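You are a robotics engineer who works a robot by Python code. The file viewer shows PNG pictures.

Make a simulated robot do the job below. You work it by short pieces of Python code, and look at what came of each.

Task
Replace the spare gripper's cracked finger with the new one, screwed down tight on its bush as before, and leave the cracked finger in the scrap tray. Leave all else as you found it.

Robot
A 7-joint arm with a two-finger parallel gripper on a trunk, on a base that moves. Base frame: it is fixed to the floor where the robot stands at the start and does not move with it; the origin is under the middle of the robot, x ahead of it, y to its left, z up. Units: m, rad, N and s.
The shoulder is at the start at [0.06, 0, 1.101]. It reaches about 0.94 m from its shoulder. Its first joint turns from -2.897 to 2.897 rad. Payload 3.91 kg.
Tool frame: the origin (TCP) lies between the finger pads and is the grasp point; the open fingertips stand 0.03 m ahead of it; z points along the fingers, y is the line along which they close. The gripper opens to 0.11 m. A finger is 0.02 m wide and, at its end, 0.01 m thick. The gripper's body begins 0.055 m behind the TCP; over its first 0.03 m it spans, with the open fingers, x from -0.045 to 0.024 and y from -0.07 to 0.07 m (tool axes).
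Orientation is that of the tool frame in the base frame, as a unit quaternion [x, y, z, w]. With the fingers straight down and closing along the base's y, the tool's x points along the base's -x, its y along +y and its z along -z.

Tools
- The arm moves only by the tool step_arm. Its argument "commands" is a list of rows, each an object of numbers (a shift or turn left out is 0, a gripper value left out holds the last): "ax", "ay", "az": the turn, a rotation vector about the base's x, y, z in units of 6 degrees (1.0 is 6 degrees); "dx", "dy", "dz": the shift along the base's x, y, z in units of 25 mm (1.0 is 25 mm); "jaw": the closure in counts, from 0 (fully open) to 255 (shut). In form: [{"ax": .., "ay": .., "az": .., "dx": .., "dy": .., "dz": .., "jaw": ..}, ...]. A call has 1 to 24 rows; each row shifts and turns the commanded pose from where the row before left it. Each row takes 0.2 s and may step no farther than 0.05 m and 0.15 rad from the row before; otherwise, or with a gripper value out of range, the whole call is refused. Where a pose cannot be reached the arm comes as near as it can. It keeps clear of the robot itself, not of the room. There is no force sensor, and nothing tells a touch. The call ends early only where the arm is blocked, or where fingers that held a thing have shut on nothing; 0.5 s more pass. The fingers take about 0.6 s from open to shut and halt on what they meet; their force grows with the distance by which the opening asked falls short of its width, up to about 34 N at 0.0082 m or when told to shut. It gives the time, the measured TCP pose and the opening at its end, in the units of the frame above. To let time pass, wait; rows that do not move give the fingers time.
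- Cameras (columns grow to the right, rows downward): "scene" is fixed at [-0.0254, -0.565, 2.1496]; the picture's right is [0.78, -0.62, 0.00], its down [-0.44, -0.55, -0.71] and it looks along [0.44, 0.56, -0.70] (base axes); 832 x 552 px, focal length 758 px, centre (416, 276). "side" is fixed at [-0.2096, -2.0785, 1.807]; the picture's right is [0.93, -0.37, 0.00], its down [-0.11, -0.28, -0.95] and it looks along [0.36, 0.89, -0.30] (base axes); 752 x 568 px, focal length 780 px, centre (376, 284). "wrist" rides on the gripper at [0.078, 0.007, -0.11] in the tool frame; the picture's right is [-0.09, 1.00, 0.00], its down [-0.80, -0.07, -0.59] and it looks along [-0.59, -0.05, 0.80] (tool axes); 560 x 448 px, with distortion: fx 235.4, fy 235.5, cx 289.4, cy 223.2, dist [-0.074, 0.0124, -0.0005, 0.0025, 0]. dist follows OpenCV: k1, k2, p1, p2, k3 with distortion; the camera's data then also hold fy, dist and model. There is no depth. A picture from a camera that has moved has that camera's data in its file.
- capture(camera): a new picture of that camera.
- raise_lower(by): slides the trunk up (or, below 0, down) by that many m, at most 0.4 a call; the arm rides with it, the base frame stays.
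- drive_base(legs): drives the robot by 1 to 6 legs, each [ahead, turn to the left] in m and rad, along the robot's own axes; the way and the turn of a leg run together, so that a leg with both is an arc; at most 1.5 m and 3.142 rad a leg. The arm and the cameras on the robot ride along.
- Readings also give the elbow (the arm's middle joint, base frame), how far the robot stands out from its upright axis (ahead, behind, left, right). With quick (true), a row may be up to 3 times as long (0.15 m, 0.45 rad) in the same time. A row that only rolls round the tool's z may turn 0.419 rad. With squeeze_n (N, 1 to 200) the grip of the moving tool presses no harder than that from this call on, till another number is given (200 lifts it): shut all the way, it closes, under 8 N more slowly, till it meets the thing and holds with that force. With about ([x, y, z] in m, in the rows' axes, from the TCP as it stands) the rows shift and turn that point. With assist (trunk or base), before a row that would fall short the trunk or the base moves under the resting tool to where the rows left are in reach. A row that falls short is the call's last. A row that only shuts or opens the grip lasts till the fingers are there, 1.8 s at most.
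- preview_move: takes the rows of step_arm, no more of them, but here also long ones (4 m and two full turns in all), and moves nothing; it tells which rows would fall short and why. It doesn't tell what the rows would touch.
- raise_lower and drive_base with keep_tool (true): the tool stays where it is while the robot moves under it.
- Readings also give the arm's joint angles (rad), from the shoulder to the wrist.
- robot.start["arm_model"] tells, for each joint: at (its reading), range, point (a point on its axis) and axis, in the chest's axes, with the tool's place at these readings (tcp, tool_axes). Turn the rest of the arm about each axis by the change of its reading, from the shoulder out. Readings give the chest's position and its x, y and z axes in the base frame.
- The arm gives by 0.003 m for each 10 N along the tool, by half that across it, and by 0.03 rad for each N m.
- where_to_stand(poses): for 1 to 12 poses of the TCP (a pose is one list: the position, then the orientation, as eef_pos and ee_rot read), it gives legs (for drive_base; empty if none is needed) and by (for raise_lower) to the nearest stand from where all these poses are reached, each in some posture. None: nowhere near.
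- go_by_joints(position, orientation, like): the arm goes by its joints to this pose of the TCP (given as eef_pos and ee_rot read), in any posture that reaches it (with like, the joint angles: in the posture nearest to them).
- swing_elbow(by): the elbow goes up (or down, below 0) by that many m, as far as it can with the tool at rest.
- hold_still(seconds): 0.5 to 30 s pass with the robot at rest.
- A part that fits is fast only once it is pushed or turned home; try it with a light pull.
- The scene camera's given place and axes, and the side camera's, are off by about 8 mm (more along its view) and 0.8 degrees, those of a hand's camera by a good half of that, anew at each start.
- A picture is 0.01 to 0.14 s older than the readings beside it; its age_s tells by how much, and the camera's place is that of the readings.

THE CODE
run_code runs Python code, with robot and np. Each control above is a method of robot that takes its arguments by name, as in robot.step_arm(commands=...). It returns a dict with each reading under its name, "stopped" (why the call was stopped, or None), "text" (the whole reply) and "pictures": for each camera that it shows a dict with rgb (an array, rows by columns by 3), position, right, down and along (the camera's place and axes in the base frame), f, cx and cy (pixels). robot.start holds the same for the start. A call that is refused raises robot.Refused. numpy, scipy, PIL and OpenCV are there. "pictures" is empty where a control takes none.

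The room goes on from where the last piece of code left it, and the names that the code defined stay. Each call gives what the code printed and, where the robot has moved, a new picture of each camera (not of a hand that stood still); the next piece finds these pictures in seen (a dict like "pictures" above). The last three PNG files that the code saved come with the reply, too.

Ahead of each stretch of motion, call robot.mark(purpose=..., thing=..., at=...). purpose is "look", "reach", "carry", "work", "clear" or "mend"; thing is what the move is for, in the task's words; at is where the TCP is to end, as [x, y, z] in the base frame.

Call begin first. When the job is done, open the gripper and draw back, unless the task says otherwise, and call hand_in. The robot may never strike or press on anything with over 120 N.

Request:
begin()

```text
The code runs in /workdir/runs/start0.
time: 0.0
eef_pos: [0.4657, 0.0505, 1.1905]
ee_rot: [0.0, 1.0, 0.0, -0.001]
width: 0.11
joint angles: [-0.276, 0.077, -0.161, 1.834, 0.014, 1.23, 0.11]
elbow: [0.126, 0.0118, 1.4775]
trunk travel left (down, up): [-0.546, 0.064]
robot x, y, heading: [-0.0042, 0.0006, -0.0]
stands out: [0.511, 0.25, 0.258, 0.258]
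chest position: [-0.0006, 0.0003, 1.1009]
chest axes: [[1.0, 0.0, 0.0], [0.0, 1.0, -0.0001], [0.0, 0.0001, 1.0]]
at 0 s; pictures: scene, wrist, side
```

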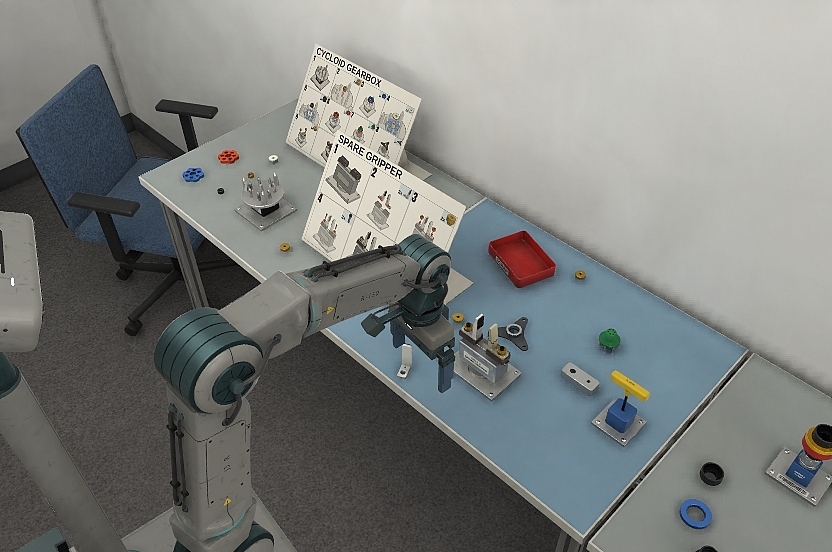

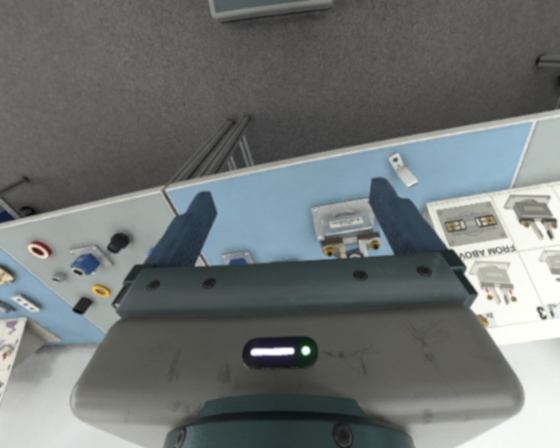

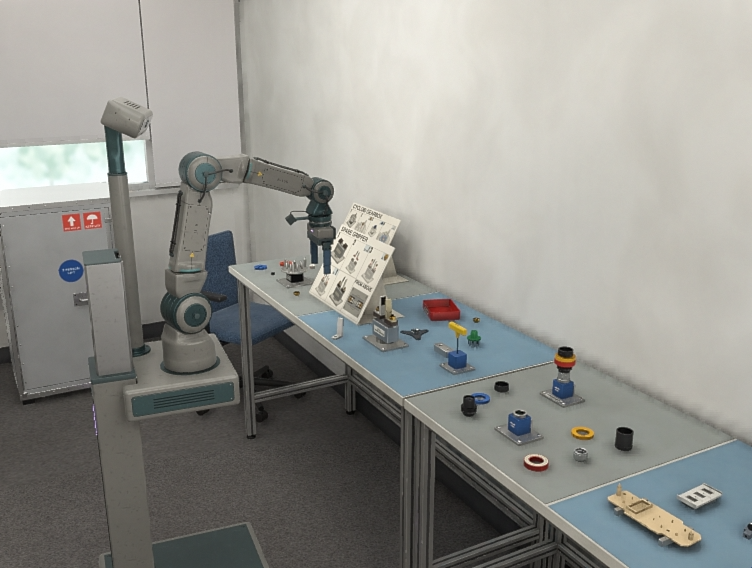

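```python
from PIL import Image
import cv2, os
print(robot.start.keys())
print(robot.start['text'])
print(robot.start['arm_model'])
for k,p in robot.start['pictures'].items():
    print(k, {a:b for a,b in p.items() if a!='rgb'})
def crop(p,box,s,name):
    im=Image.fromarray(p['rgb'] if isinstance(p,dict) else p).crop(box)
    im=im.resize((int(im.width*s),int(im.height*s)),Image.LANCZOS); im.save(name)
S=robot.start['pictures']
crop(S['scene'],(380,270,560,420),6,'a.png')
crop(S['scene'],(280,120,480,290),6,'b.png')
crop(S['wrist'],(290,130,560,350),4.5,'c.png')
```

```text
dict_keys(['stopped', 'text', 'time', 'eef_pos', 'ee_rot', 'width', 'joint angles', 'elbow', 'trunk travel left (down, up)', 'robot x, y, heading', 'stands out', 'chest position', 'chest axes', 'pictures', 'arm_model'])
time: 0.0
eef_pos: [0.4657, 0.0505, 1.1905]
ee_rot: [0.0, 1.0, 0.0, -0.001]
width: 0.11
joint angles: [-0.276, 0.077, -0.161, 1.834, 0.014, 1.23, 0.11]
elbow: [0.126, 0.0118, 1.4775]
trunk travel left (down, up): [-0.546, 0.064]
robot x, y, heading: [-0.0042, 0.0006, -0.0]
stands out: [0.511, 0.25, 0.258, 0.258]
chest position: [-0.0006, 0.0003, 1.1009]
chest axes: [[1.0, 0.0, 0.0], [0.0, 1.0, -0.0001], [0.0, 0.0001, 1.0]]
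{'at': [-0.27524, 0.07679, -0.16127, 1.83521, 0.01309, 1.23063, 0.10996], 'range': [[-2.86234, 2.86234], [-1.46608, 2.05949], [-2.56563, 2.56563], [0.03491, 2.56563], [-2.86234, 2.86234], [-2.00713, 2.00713], [-3.00197, 3.00197]], 'point': [[0.06, -0.0001, -0.1599], [0.06, -0.0001, 0.0001], [0.0684, 0.0023, 0.1137], [0.1255, 0.0121, 0.3761], [0.2429, 0.0255, 0.3743], [0.4659, 0.0502, 0.2949], [0.4659, 0.0502, 0.2249]], 'axis': [[0.0, 0.0001, -1.0], [-0.2717, 0.9624, 0.0001], [0.0738, 0.0208, 0.9971], [-0.1142, 0.9934, -0.0122], [0.937, 0.1036, -0.3336], [-0.1098, 0.994, 0.0002], [0.0, 0.0002, -1.0]], 'slides': [False, False, False, False, False, False, False], 'tcp': [0.4659, 0.0502, 0.0899], 'tool_axes': [[-1.0, 0.0, 0.0], [0.0, 1.0, 0.0002], [0.0, 0.0002, -1.0]]}
scene {'position': array([-0.0254, -0.565 ,  2.1496]), 'right': array([ 0.7848, -0.6197,  0.    ]), 'down': array([-0.4363, -0.5524, -0.7103]), 'along': array([ 0.4402,  0.5574, -0.7039]), 'f': 758.3, 'cx': 416.0, 'cy': 276.0, 'age_s': 0.111}
wrist {'position': array([0.3883, 0.0562, 1.3003]), 'right': array([ 8.830e-02,  9.961e-01, -2.000e-04]), 'down': array([ 0.8003, -0.0707,  0.5955]), 'along': array([ 0.5931, -0.0528, -0.8034]), 'f': 235.4, 'cx': 289.4, 'cy': 223.2, 'fy': 235.5, 'dist': array([-0.074 ,  0.0124, -0.0005,  0.0025,  0.    ]), 'model': 'radial', 'age_s': 0.094}
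side {'position': array([-0.2096, -2.0785,  1.807 ]), 'right': array([ 0.9277, -0.3734,  0.    ]), 'down': array([-0.1113, -0.2765, -0.9546]), 'along': array([ 0.3564,  0.8855, -0.298 ]), 'f': 780.3, 'cx': 376.0, 'cy': 284.0, 'age_s': 0.118}
at 0 s; pictures: a.png, b.png, c.png
```

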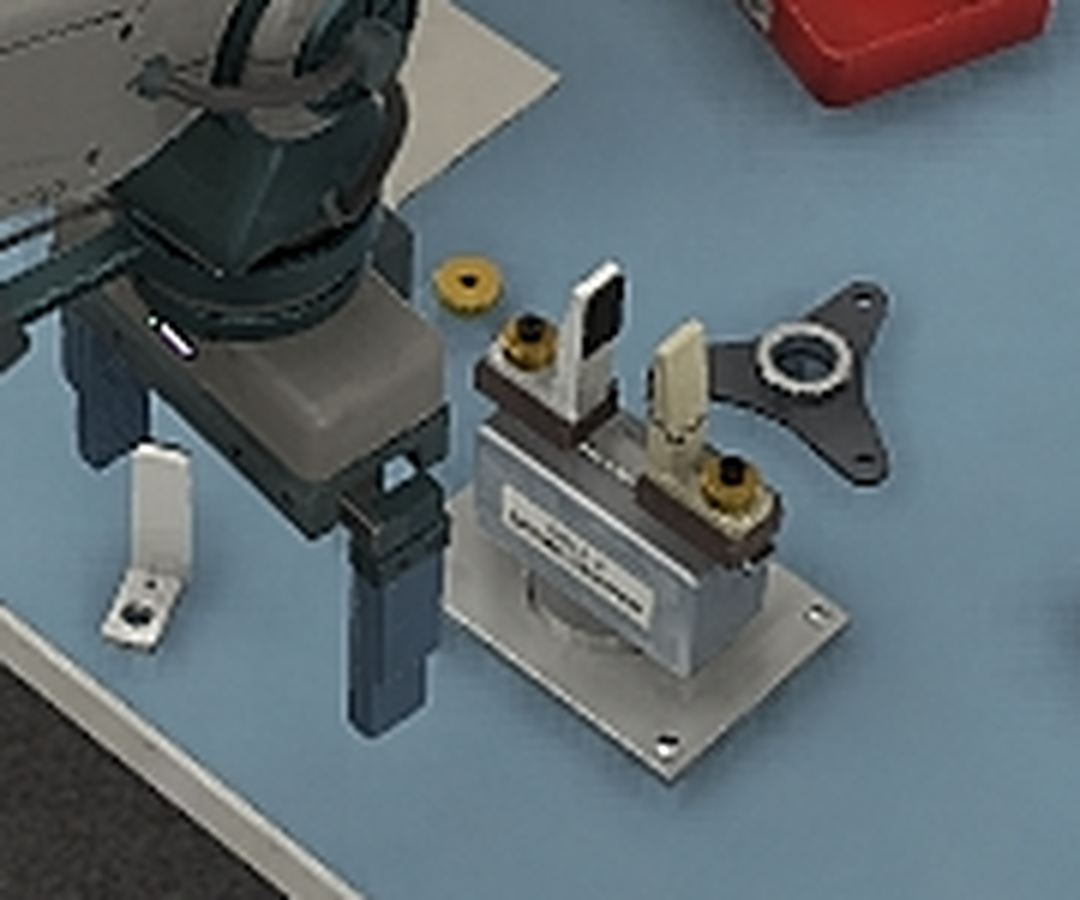

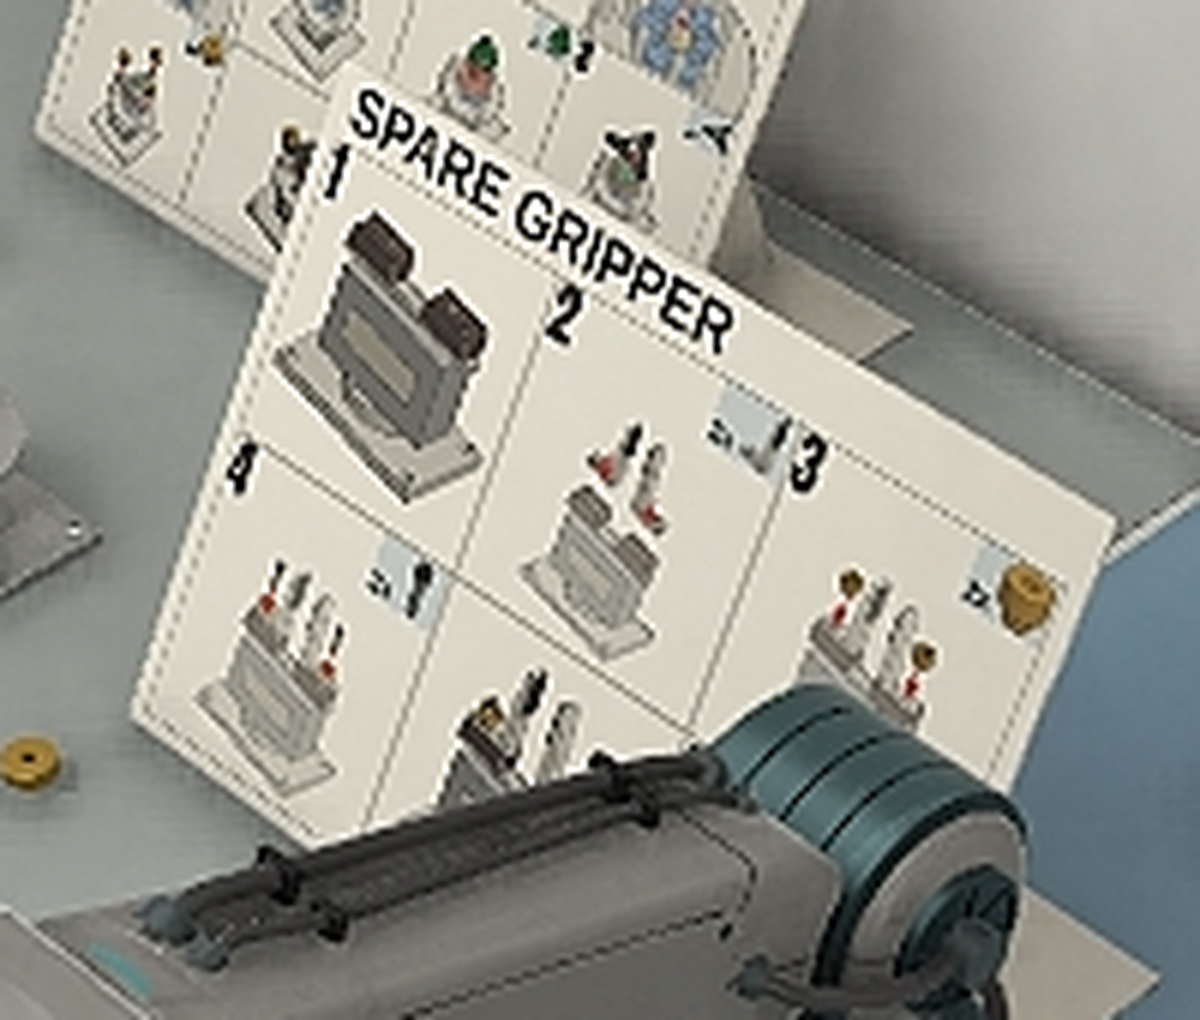

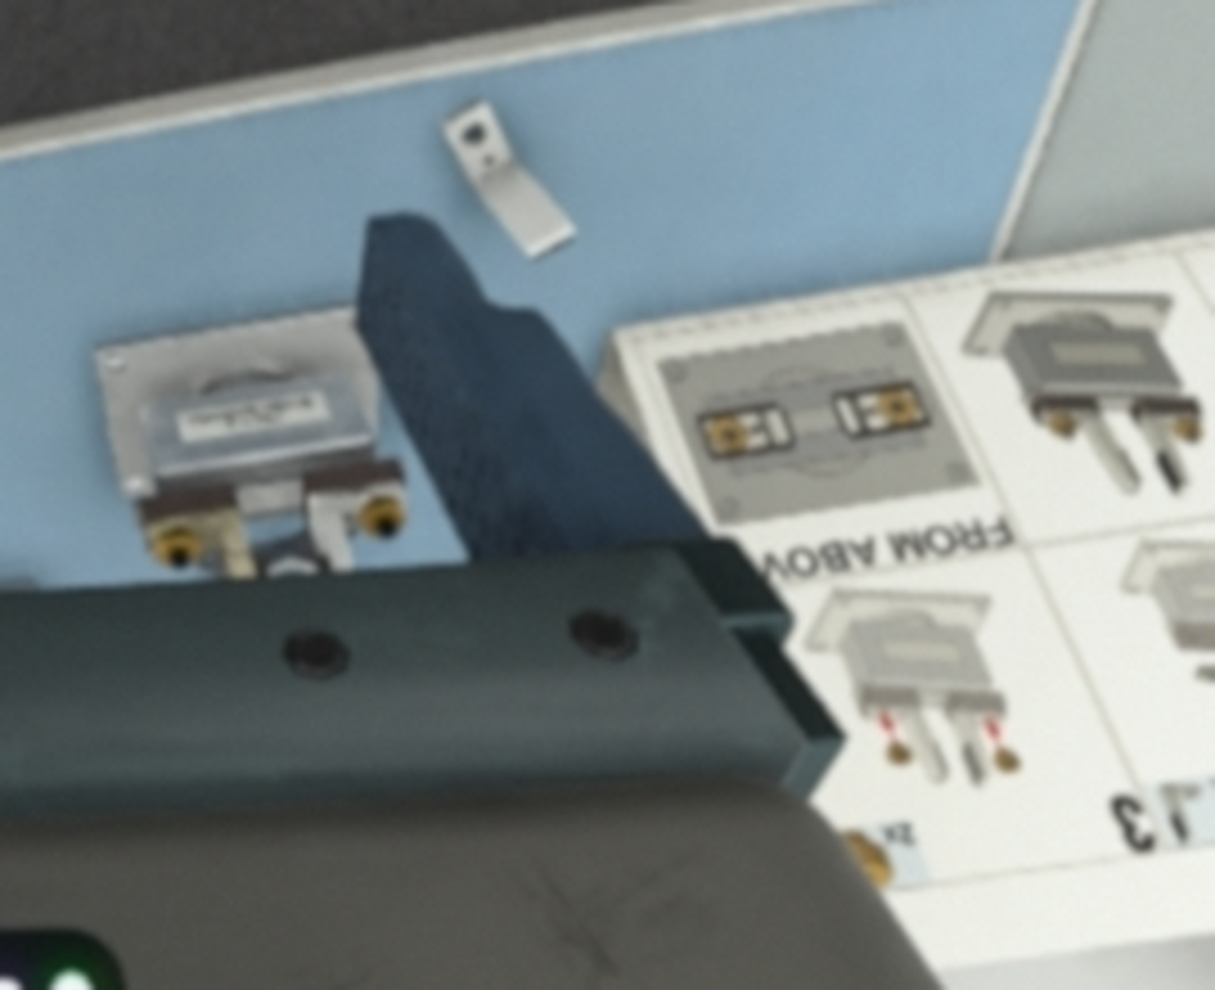

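```python
def avg(cam,n=6):
    ps=[robot.capture(camera=cam)['pictures'][cam] for _ in range(n)]
    p=dict(ps[-1]); p['f32']=np.mean([q['rgb'].astype(np.float32) for q in ps],0); p['rgb']=p['f32'].round().astype(np.uint8); return p
A0={c:avg(c) for c in ['scene','side','wrist']}
r=robot.capture(camera='scene'); print(r['text'])
crop(A0['scene'],(540,310,680,460),7,'a.png')
crop(A0['side'],(320,280,500,390),7,'b.png')
crop(A0['scene'],(440,300,540,410),10,'c.png')
```

```text
taken
at 0 s; pictures: a.png, b.png, c.png
```

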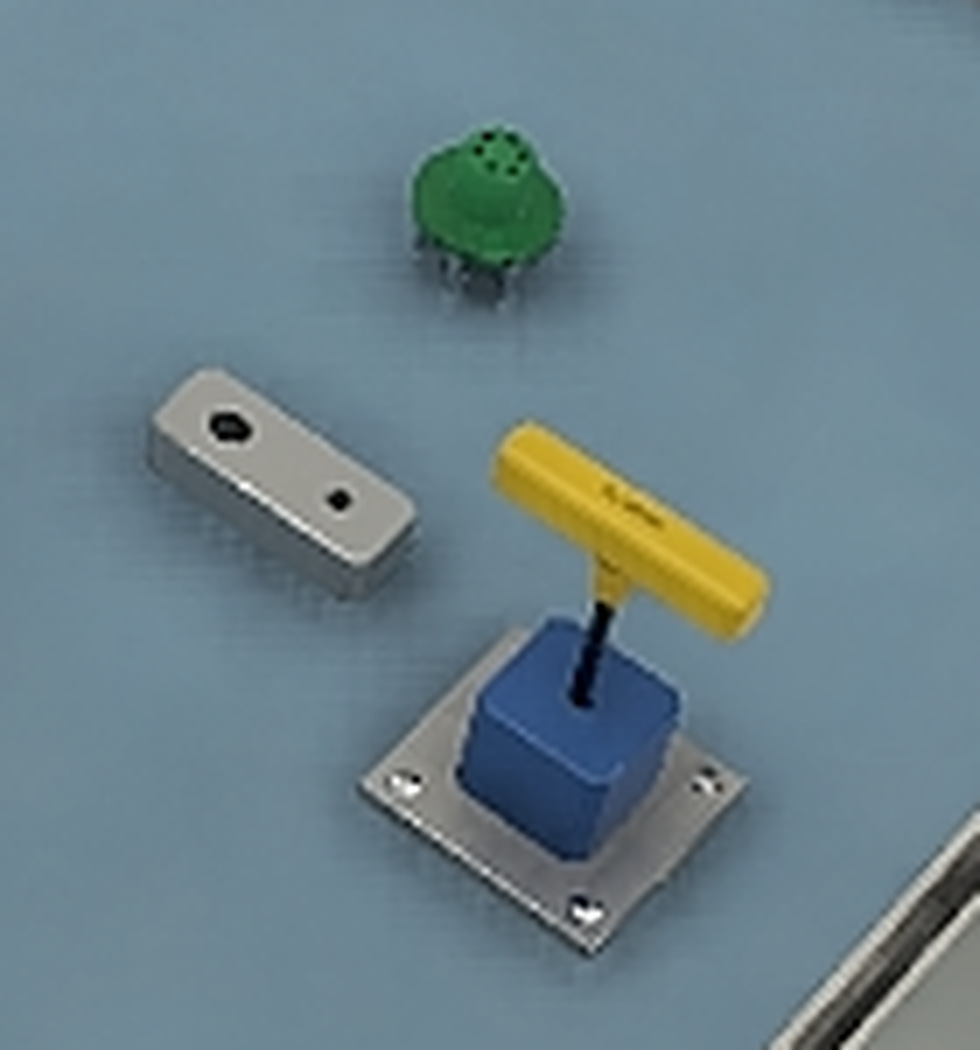

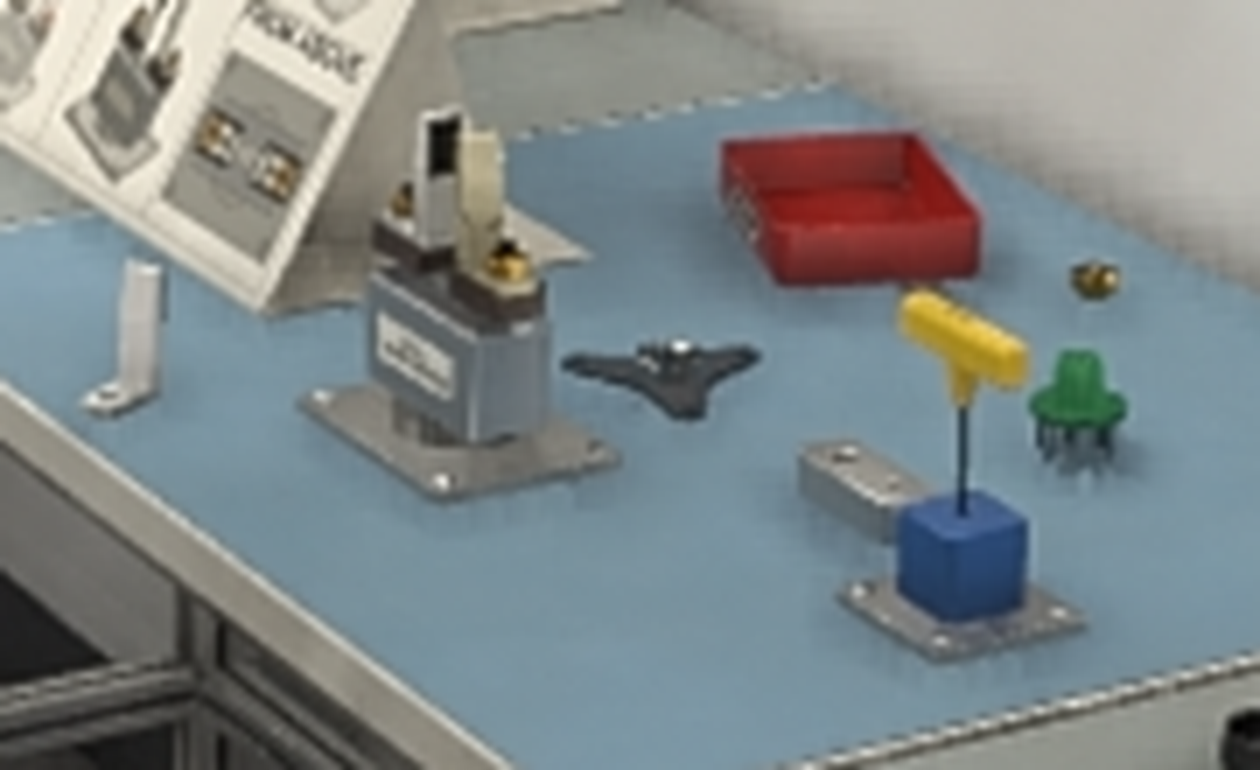

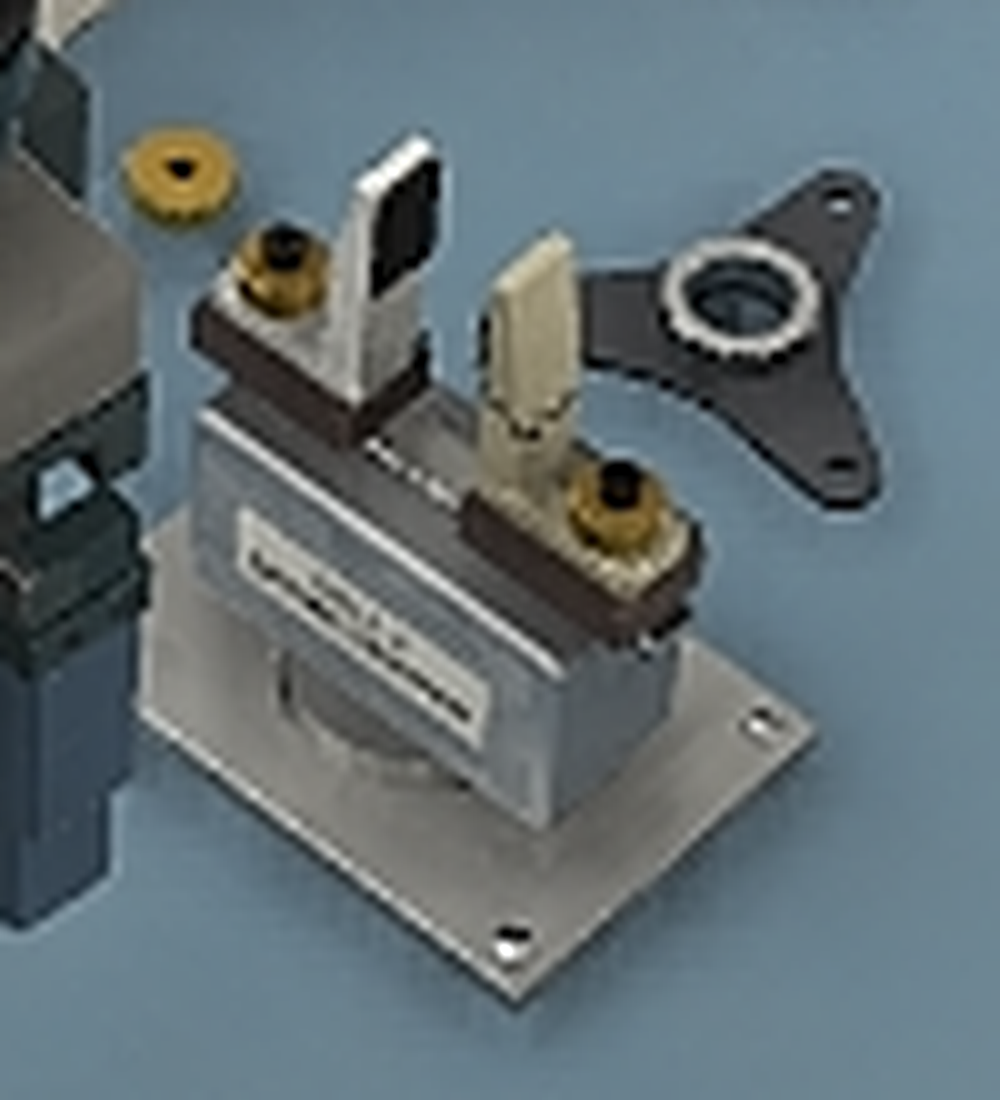

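```python
from scipy.spatial.transform import Rotation as Rot
from scipy.optimize import least_squares
np.set_printoptions(precision=4,suppress=True,linewidth=150)
def camR(p): 
    M=np.array([p['right'],p['down'],p['along']]).T
    U,_,Vt=np.linalg.svd(M); return U@Vt
def ray(p,uv):
    if 'dist' in p:
        K=np.array([[p['f'],0,p['cx']],[0,p['fy'],p['cy']],[0,0,1]])
        xy=cv2.undistortPointsIter(np.array([[uv]],float),K,np.array(p['dist']),None,None,(3,100,1e-10))[0,0]
    else: xy=[(uv[0]-p['cx'])/p['f'],(uv[1]-p['cy'])/p['f']]
    d=camR(p)@np.array([xy[0],xy[1],1]); return np.array(p['position']),d/np.linalg.norm(d)
def proj(p,X):
    X=np.atleast_2d(X); c=(X-p['position'])@camR(p)
    x=c[:,0]/c[:,2]; y=c[:,1]/c[:,2]
    if 'dist' in p:
        k1,k2,p1,p2,k3=p['dist']; r2=x*x+y*y; g=1+k1*r2+k2*r2**2+k3*r2**3
        x,y=x*g+2*p1*x*y+p2*(r2+2*x*x), y*g+p1*(r2+2*y*y)+2*p2*x*y
    return np.squeeze(np.c_[p['f']*x+p['cx'],p.get('fy',p['f'])*y+p['cy']])
def tri(obs):
    A=np.zeros((3,3));b=np.zeros(3)
    for p,uv in obs:
        o,d=ray(p,uv);M=np.eye(3)-np.outer(d,d);A+=M;b+=M@o
    X=np.linalg.solve(A,b); return X,[ (proj(p,X)-uv).round(1) for p,uv in obs]
def onz(p,uv,z):
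    o,d=ray(p,uv); return o+d*(z-o[2])/d[2]
sc,sd,wr=A0['scene'],A0['side'],A0['wrist']
a=lambda u,v:(540+u/7,310+v/7); b=lambda u,v:(320+u/7,280+v/7); c=lambda u,v:(440+u/10,300+v/10); w=lambda u,v:(290+u/4.5,130+v/4.5); a6=lambda u,v:(380+u/6,270+v/6)
P0={'plate bolt near':[(sc,c(512,942)),(sd,b(443,481)),(wr,w(114,361))],
'plate bolt far':[(sc,c(762,722)),(sd,b(596,449)),(wr,w(135,484))],
'screw R':[(sc,c(621,475)),(sd,b(508,245)),(wr,w(178,553))],
'screw L':[(sc,c(285,238)),(sd,b(406,186)),(wr,w(386,523))],
'crack top':[(sc,c(533,262)),(sd,b(483,134))],
'good top':[(sc,c(393,165)),(sd,b(440,110))],
'new top':[(sc,a6(163,453)),(sd,b(145,265)),(wr,w(552,245))],
'new hole':[(sc,a6(137,612)),(sd,b(106,397)),(wr,w(474,134))],
'key hole':[(sc,a(581,700)),(sd,b(962,512))],
'key top':[(sc,a(634,507)),(sd,b(964,315))],
'key neck':[(sc,a(606,600)),(sd,b(963,405))],
'kb1':[(sc,a(404,783)),(sd,b(861,592))],
'kb2':[(sc,a(586,911)),(sd,b(940,641))],
'kb3':[(sc,a(707,780)),(sd,b(1060,611))],
'park big':[(sc,a(230,427)),(sd,b(845,454))],
'park small':[(sc,a(340,499)),(sd,b(892,484))],
'green':[(sc,a(500,152)),(sd,b(1080,355))],
}
for k,o in P0.items(): print(k,*tri(o), tri(o[:2])[0])
```

```text
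plate bolt near [0.6879 0.0876 0.855 ] [array([-1.1,  0. ]), array([0.1, 0.2]), array([-0.4,  0.8])] [0.6875 0.0852 0.8573]
plate bolt far [0.7696 0.0974 0.8551] [array([-0.9, -0. ]), array([0.1, 0.3]), array([-0.4,  0.7])] [0.7688 0.0948 0.8574]
screw R [0.7271 0.1075 0.9578] [array([-0.8,  0.5]), array([-0.2,  0.6]), array([0.1, 1.8])] [0.7276 0.1061 0.9602]
screw L [0.7138 0.1973 0.9604] [array([-1.1,  0.5]), array([0.1, 0.3]), array([-0.1,  1.4])] [0.7138 0.1955 0.9626]
crack top [0.7244 0.1322 1.0058] [array([ 0.5, -0.4]), array([-0.3,  0.2])] [0.7244 0.1322 1.0058]
good top [0.7182 0.1682 1.0075] [array([ 0.3, -0.2]), array([-0.2,  0.1])] [0.7182 0.1682 1.0075]
new top [0.6044 0.2638 0.9136] [array([-0.3, -1. ]), array([-0.1,  0.2]), array([-1.1, -0.2])] [0.603  0.26   0.9153]
new hole [0.5796 0.2494 0.8547] [array([-0.7, -0.3]), array([0.1, 0. ]), array([-0.7,  0.2])] [0.5789 0.2468 0.8562]
key hole [ 0.844  -0.1267  0.899 ] [array([-0.4,  0.3]), array([ 0.3, -0.2])] [ 0.844  -0.1267  0.899 ]
key top [ 0.8418 -0.1254  0.9897] [array([-0.1,  0.1]), array([ 0.1, -0.1])] [ 0.8418 -0.1254  0.9897]
key neck [ 0.8421 -0.1261  0.9483] [array([ 0., -0.]), array([-0.,  0.])] [ 0.8421 -0.1261  0.9483]
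kb1 [ 0.8106 -0.0991  0.8559] [array([-0.6,  0.4]), array([ 0.4, -0.2])] [ 0.8106 -0.0991  0.8559]
kb2 [ 0.8178 -0.1608  0.8567] [array([-0.7,  0.5]), array([ 0.5, -0.3])] [ 0.8178 -0.1608  0.8567]
kb3 [ 0.8796 -0.1534  0.8574] [array([-0.5,  0.4]), array([ 0.3, -0.2])] [ 0.8796 -0.1534  0.8574]
park big [0.8582 0.0157 0.8706] [array([-0.1,  0. ]), array([ 0., -0.])] [0.8582 0.0157 0.8706]
park small [ 0.8633 -0.0235  0.8702] [array([-0.4,  0.3]), array([ 0.3, -0.2])] [ 0.8633 -0.0235  0.8702]
green [0.9854 0.0264 0.8975] [array([-0.,  0.]), array([ 0., -0.])] [0.9854 0.0264 0.8975]
at 0 s; pictures: none, as the robot has not moved
```

```python
print('edge',onz(sc,(583,535),0.85),onz(sc,(380,371),0.85),onz(sc,(141,177),0.85))
print('edge w',onz(wr,(167,186),0.85),onz(wr,(535,115),0.85))
print('tray',[onz(sc,u,0.88) for u in [(488,245),(523,231),(557,266),(518,279)]], onz(sc,(518,288),0.85))
print('handle',onz(sc,a(530,428),0.989),onz(sc,a(762,578),0.989),onz(sc,a(497,482),0.975),onz(sc,a(730,640),0.975))
print('platform',tri([(sd,(238,379)),(wr,(215,14))]))
print('base front', onz(sd,(250,523),0.2),onz(sd,(250,523),0.3))
print('card', tri([(sc,(466,206)),(sd,(395,246))]), onz(sd,(358,324),0.85))
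def Rpsi(psi,tilt=None):
    R=Rot.from_euler('z',psi,degrees=True)*Rot.from_quat([0,1,0,0])
    return R if tilt is None else Rot.from_rotvec(tilt,degrees=True)*R
poses=[[0.843,-0.126,0.99,*Rpsi(-83).as_quat()],[0.727,0.107,1.09,*Rpsi(0).as_quat()],[0.60,0.26,0.92,*Rpsi(0).as_quat()],[0.86,0.0,0.90,*Rpsi(0).as_quat()],[0.96,0.30,0.93,*Rpsi(0).as_quat()]]
print(robot.where_to_stand(poses=[[float(x) for x in p] for p in poses])['text'])
crop(sc,(470,215,600,305),8,'a.png')
crop(sd,(60,300,460,568),3,'b.png')
```

```text
edge [ 0.6117 -0.2461  0.85  ] [0.5455 0.2835 0.85  ] [0.4266 1.2516 0.85  ]
edge w [ 0.5968 -0.2306  0.85  ] [0.5089 0.5086 0.85  ]
tray [array([0.9764, 0.4154, 0.88  ]), array([1.0812, 0.3996, 0.88  ]), array([1.0565, 0.2566, 0.88  ]), array([0.9519, 0.2827, 0.88  ])] [0.9538 0.2806 0.85  ]
handle [ 0.8412 -0.0895  0.989 ] [ 0.8512 -0.1622  0.989 ] [ 0.8301 -0.0907  0.975 ] [ 0.8387 -0.1653  0.975 ]
platform (array([ 0.2591, -0.0315,  0.8703]), [array([24.2,  0.4]), array([ -1.5, -66.7])])
base front [0.26   0.2654 0.2   ] [0.2308 0.1195 0.3   ]
card (array([0.8378, 0.3523, 1.1186]), [array([ 1.1, -0.8]), array([-0.7,  0.4])]) [0.6987 0.3486 0.85  ]
legs: [[0.0, 0.244], [0.3092, 0.0], [0.0, -0.244]]
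by: 0.0
at 0 s; pictures: scene, wrist, side, a.png, b.png
```

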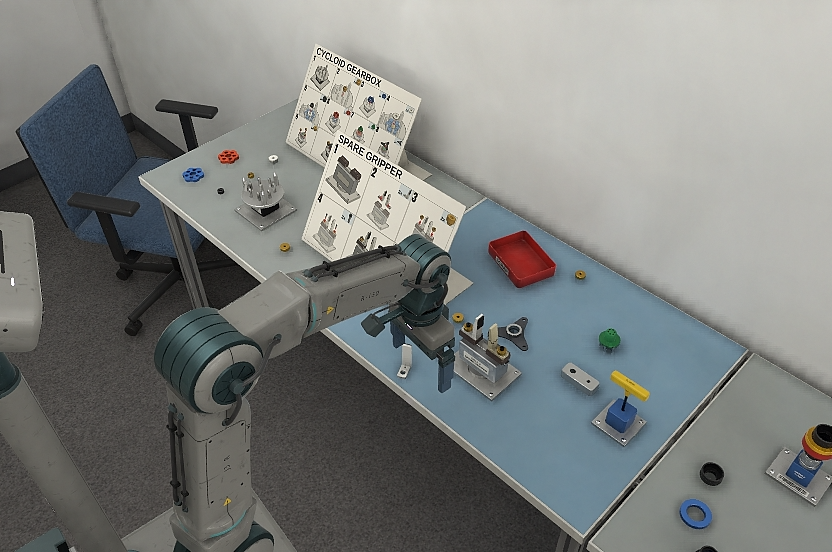

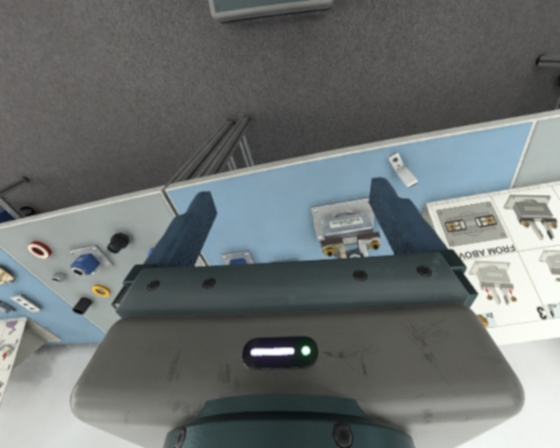

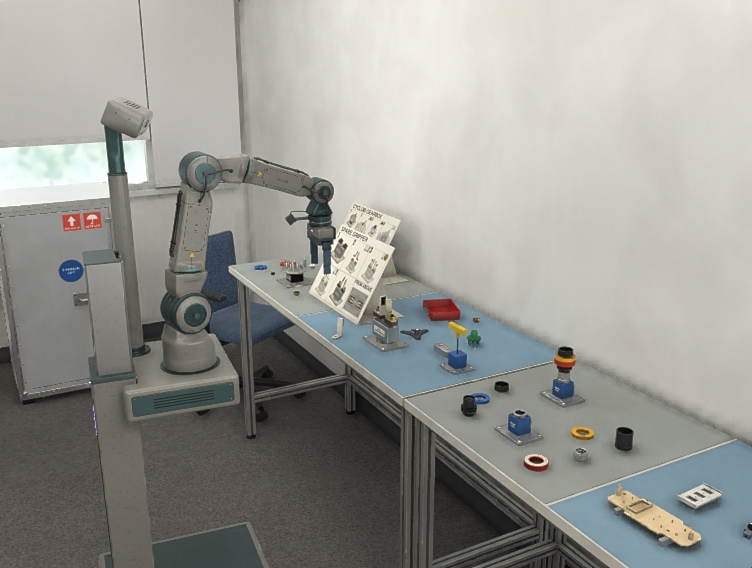

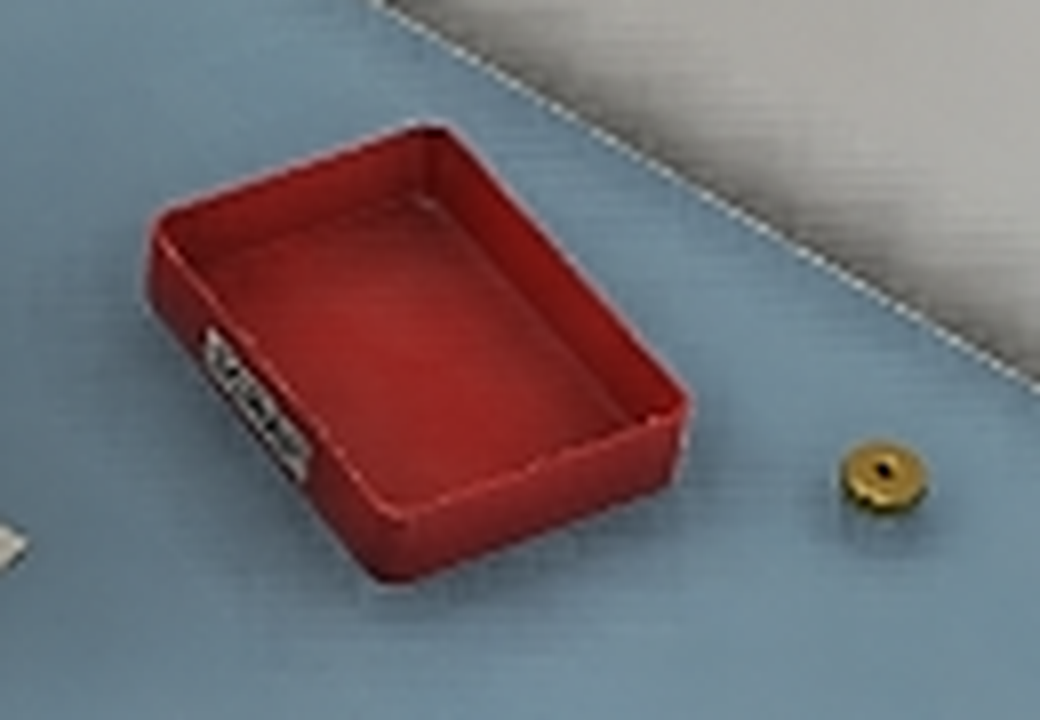

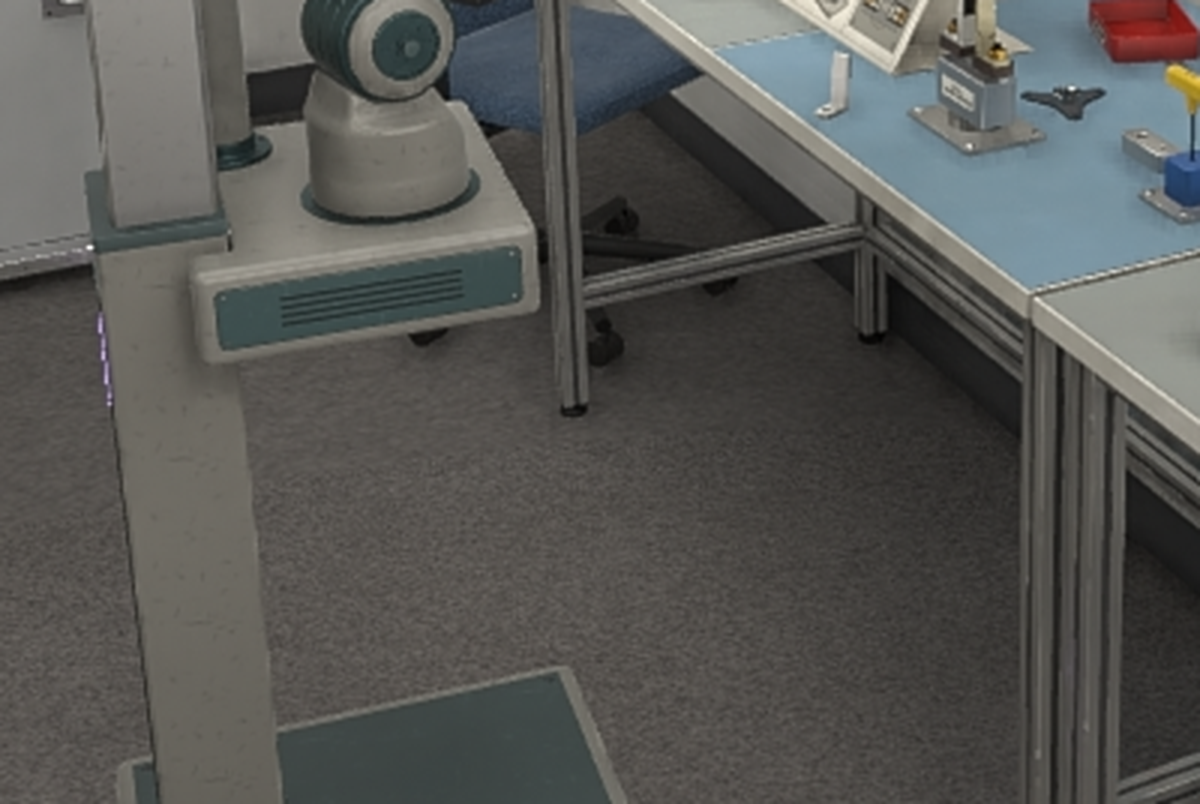

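```python
LOG=[]; V=[]
def state(r):
    return dict(t=r['time'],p=np.array(r['eef_pos'],float),R=Rot.from_quat(r['ee_rot']),w=r['width'],q=np.array(r['joint angles']),chest=np.array(r['chest position']))
def psi_tilt(R):
    M=R.as_matrix(); z=M[:,2]
    return np.degrees(np.arctan2(-M[1,0],-M[0,0])), np.degrees(z[:2])
def show(r):
    global cur
    cur=state(r); LOG.append(cur); ps,tl=psi_tilt(cur['R'])
    print('t',cur['t'],'p',cur['p'],'psi %.2f'%ps,'z-lean',tl.round(2),'w',cur['w'],'q',cur['q'],'stop',r['stopped'])
def snap(name,n=6):
    v=dict(name=name,st=cur,**{c:avg(c,n) for c in ['scene','side','wrist']}); V.append(v); return v
cur=state(robot.start); V.append(dict(name='start',st=cur,**A0))
robot.mark(purpose='reach',thing='hex key (drive up to the bench)',at=[0.743,0.135,1.19])
r=robot.drive_base(legs=[[0.29,0.14]]); print(r['text']); show(r)
v=snap('drive')
crop(v['wrist'],(140,60,480,300),3.5,'a.png')
```

```text
time: 2.1
eef_pos: [0.7467, 0.1343, 1.1897]
ee_rot: [-0.069, 0.998, 0.0, 0.0]
width: 0.11
joint angles: [-0.276, 0.077, -0.161, 1.834, 0.014, 1.23, 0.11]
elbow: [0.4182, 0.0519, 1.4786]
trunk travel left (down, up): [-0.546, 0.064]
robot x, y, heading: [0.2946, 0.0189, 0.136]
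stands out: [0.511, 0.25, 0.258, 0.258]
chest position: [0.292, 0.0196, 1.1004]
chest axes: [[0.9904, 0.1379, 0.0004], [-0.1379, 0.9904, -0.0001], [-0.0004, 0.0001, 1.0]]
t 2.1 p [0.7467 0.1343 1.1897] psi 7.91 z-lean [0. 0.] w 0.11 q [-0.276  0.077 -0.161  1.834  0.014  1.23   0.11 ] stop None
at 2 s; pictures: scene, wrist, side, a.png
```

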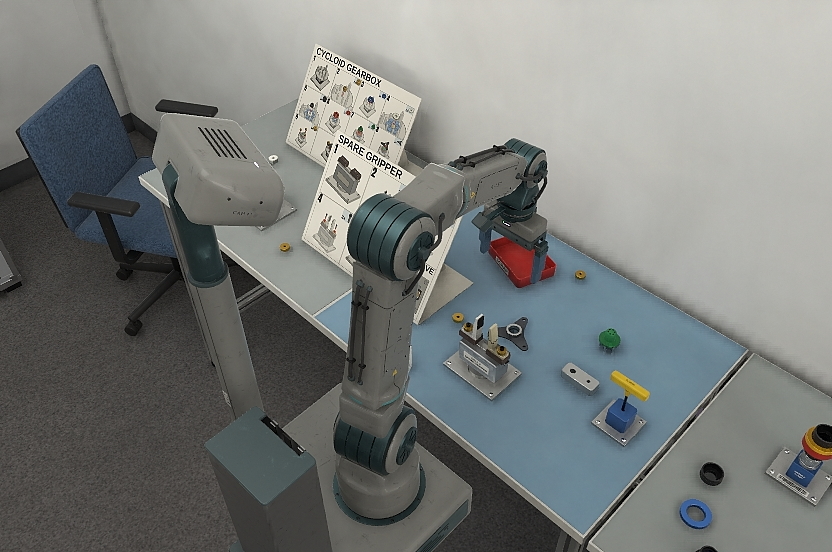

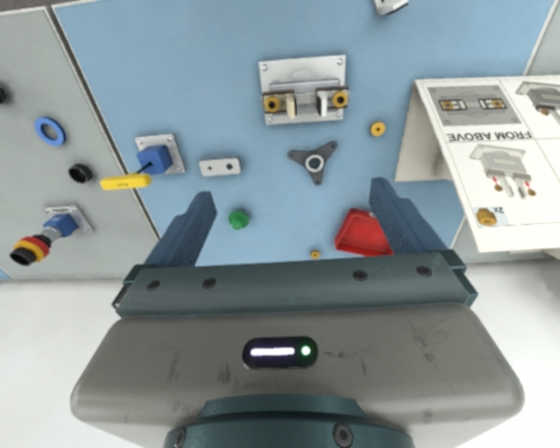

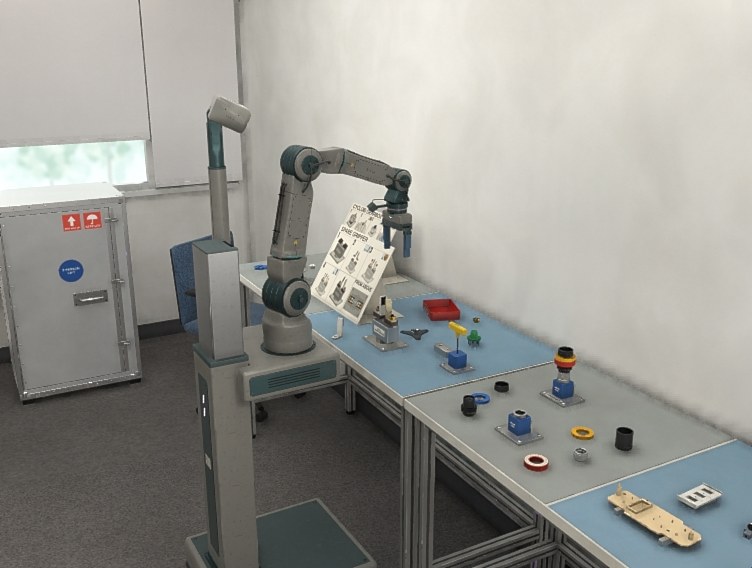

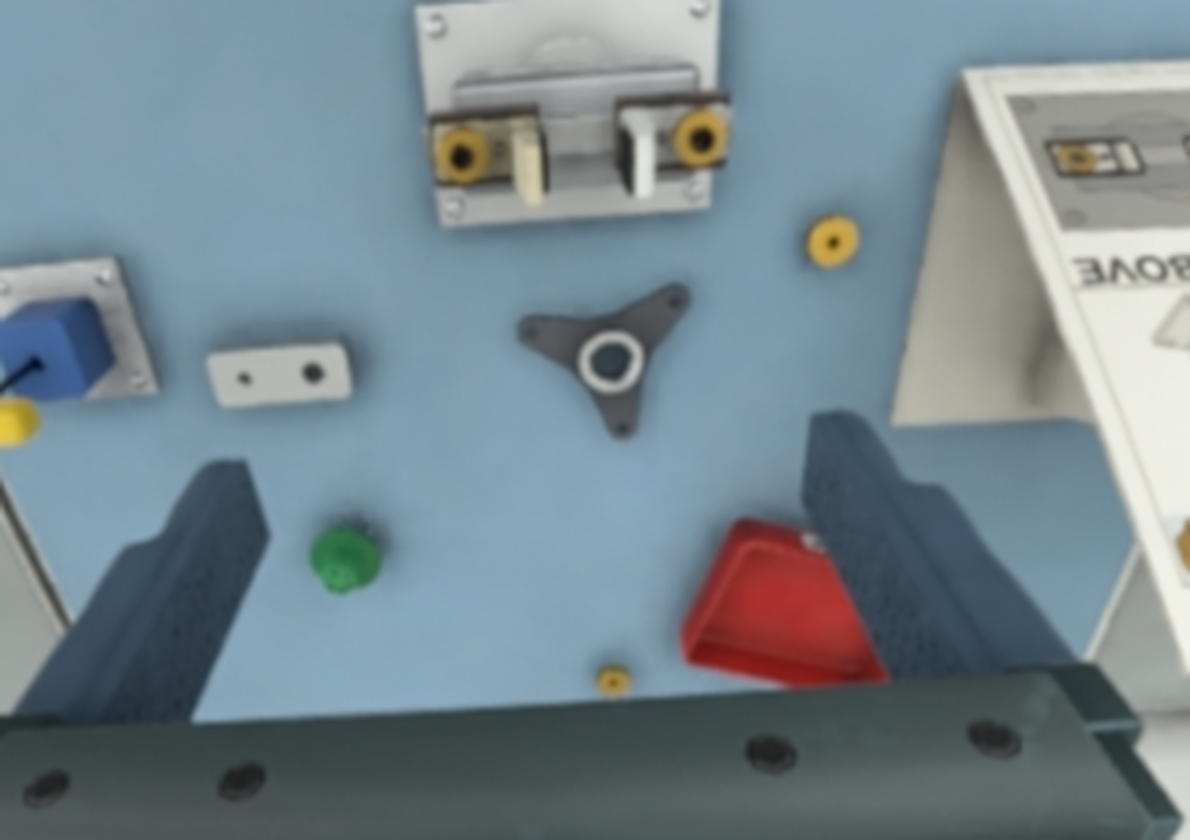

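```python
from scipy.spatial.transform import Slerp
cmd=dict(p=cur['p'].copy(),R=Rpsi(7.92),jaw=0)
def jaw_of(wd): return float(np.clip(255*(1-wd/0.11),0,255))
def rows_for(path,start=None):
    # path: list of (p,R,jaw)
    s=start or cmd; p,R=s['p'],s['R']; rows=[]
    for (p2,R2,j) in path:
        d=(np.array(p2)-p)/0.025; av=(R2*R.inv()).as_rotvec(degrees=True)/6
        row=dict(dx=d[0],dy=d[1],dz=d[2],ax=av[0],ay=av[1],az=av[2]); 
        if j is not None: row['jaw']=j
        rows.append({k:float(x) for k,x in row.items()}); p,R=np.array(p2),R2
    return rows
def plan(wps,v=0.035,wv=0.13,width=None,blend=0.02,nmin=2):
    # wps: list of (p,R); smooth path through them, eased at both ends
    ps=[cmd['p']]+[np.array(x[0],float) for x in wps]; Rs=[cmd['R']]+[x[1] for x in wps]
    L=[max(np.linalg.norm(ps[i+1]-ps[i])/(wps[i][2] if len(wps[i])>2 else v),(Rs[i+1]*Rs[i].inv()).magnitude()/wv,1e-3) for i in range(len(wps))]
    T=np.r_[0,np.cumsum(L)]; n=max(nmin,int(np.ceil(T[-1]+1.0)))
    wts=np.ones(n); 
    if n>2: wts[0]=wts[-1]=0.5
    s=np.cumsum(wts)/wts.sum()*T[-1]; s[-1]=T[-1]
    sl=Slerp(T,Rot.concatenate(Rs)); P=np.array(ps)
    f=lambda t:np.array([np.interp(t,T,P[:,k]) for k in range(3)])
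    path=[]
    for i,t in enumerate(s):
        h=min(0.7 if blend else 0,t,T[-1]-t)
        p=np.mean([f(t+x*h) for x in np.linspace(-1,1,7)],0)
        j=None if width is None else cmd['jaw']+(jaw_of(width)-cmd['jaw'])*min(1,(i+1)/max(1,min(n,3)))
        path.append((p,sl(min(t,T[-1])),j))
    return path
def run(path,**kw):
    global last
    for i in range(0,len(path),24):
        seg=path[i:i+24]; last=robot.step_arm(commands=rows_for(seg),**kw)
        cmd['p'],cmd['R']=np.array(seg[-1][0],float),seg[-1][1]
        for x in seg:
            if x[2] is not None: cmd['jaw']=x[2]
        show(last); print('   err mm',((cur['p']-cmd['p'])*1e3).round(2),'rot deg',(cur['R']*cmd['R'].inv()).as_rotvec(degrees=True).round(2))
        if last['stopped']: print(last['text']); break
    return last
def move(wps,v=0.035,wv=0.13,width=None,blend=0.02,nmin=2,**kw): return run(plan(wps,v,wv,width,blend,nmin),**kw)
pth=plan([([0.785,0.045,1.05],Rpsi(-28))],width=0.05)
print(robot.preview_move(commands=rows_for(pth+[([0.843,-0.125,1.04],Rpsi(-83),None)]))['text'])
robot.mark(purpose='reach',thing='hex key',at=[0.843,-0.125,0.995])
run(pth); print(last['text'])
v=snap('way1')
crop(v['wrist'],(120,0,420,260),4,'a.png')
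```

```text
every row is in reach
t 3.7 p [0.7866 0.045  1.051 ] psi -27.77 z-lean [-0.17 -0.19] w 0.0498 q [-0.147  0.298 -0.29   1.988  0.106  0.874  0.424] stop None
   err mm [1.6 0.  1. ] rot deg [-0.19  0.17  0.23]
time: 3.7
eef_pos: [0.7866, 0.045, 1.051]
ee_rot: [0.24, 0.971, -0.002, -0.001]
width: 0.0498
joint angles: [-0.147, 0.298, -0.29, 1.988, 0.106, 0.874, 0.424]
elbow: [0.4973, 0.0593, 1.4539]
joints allow a turn about the tool's z of: [3.491, -3.665]
trunk travel left (down, up): [-0.546, 0.064]
robot x, y, heading: [0.2946, 0.0189, 0.136]
stands out: [0.545, 0.25, 0.258, 0.258]
chest position: [0.2923, 0.021, 1.1005]
chest axes: [[0.9904, 0.1381, -0.0002], [-0.1381, 0.9904, -0.0001], [0.0002, 0.0001, 1.0]]
at 4 s; pictures: scene, wrist, side, a.png
```

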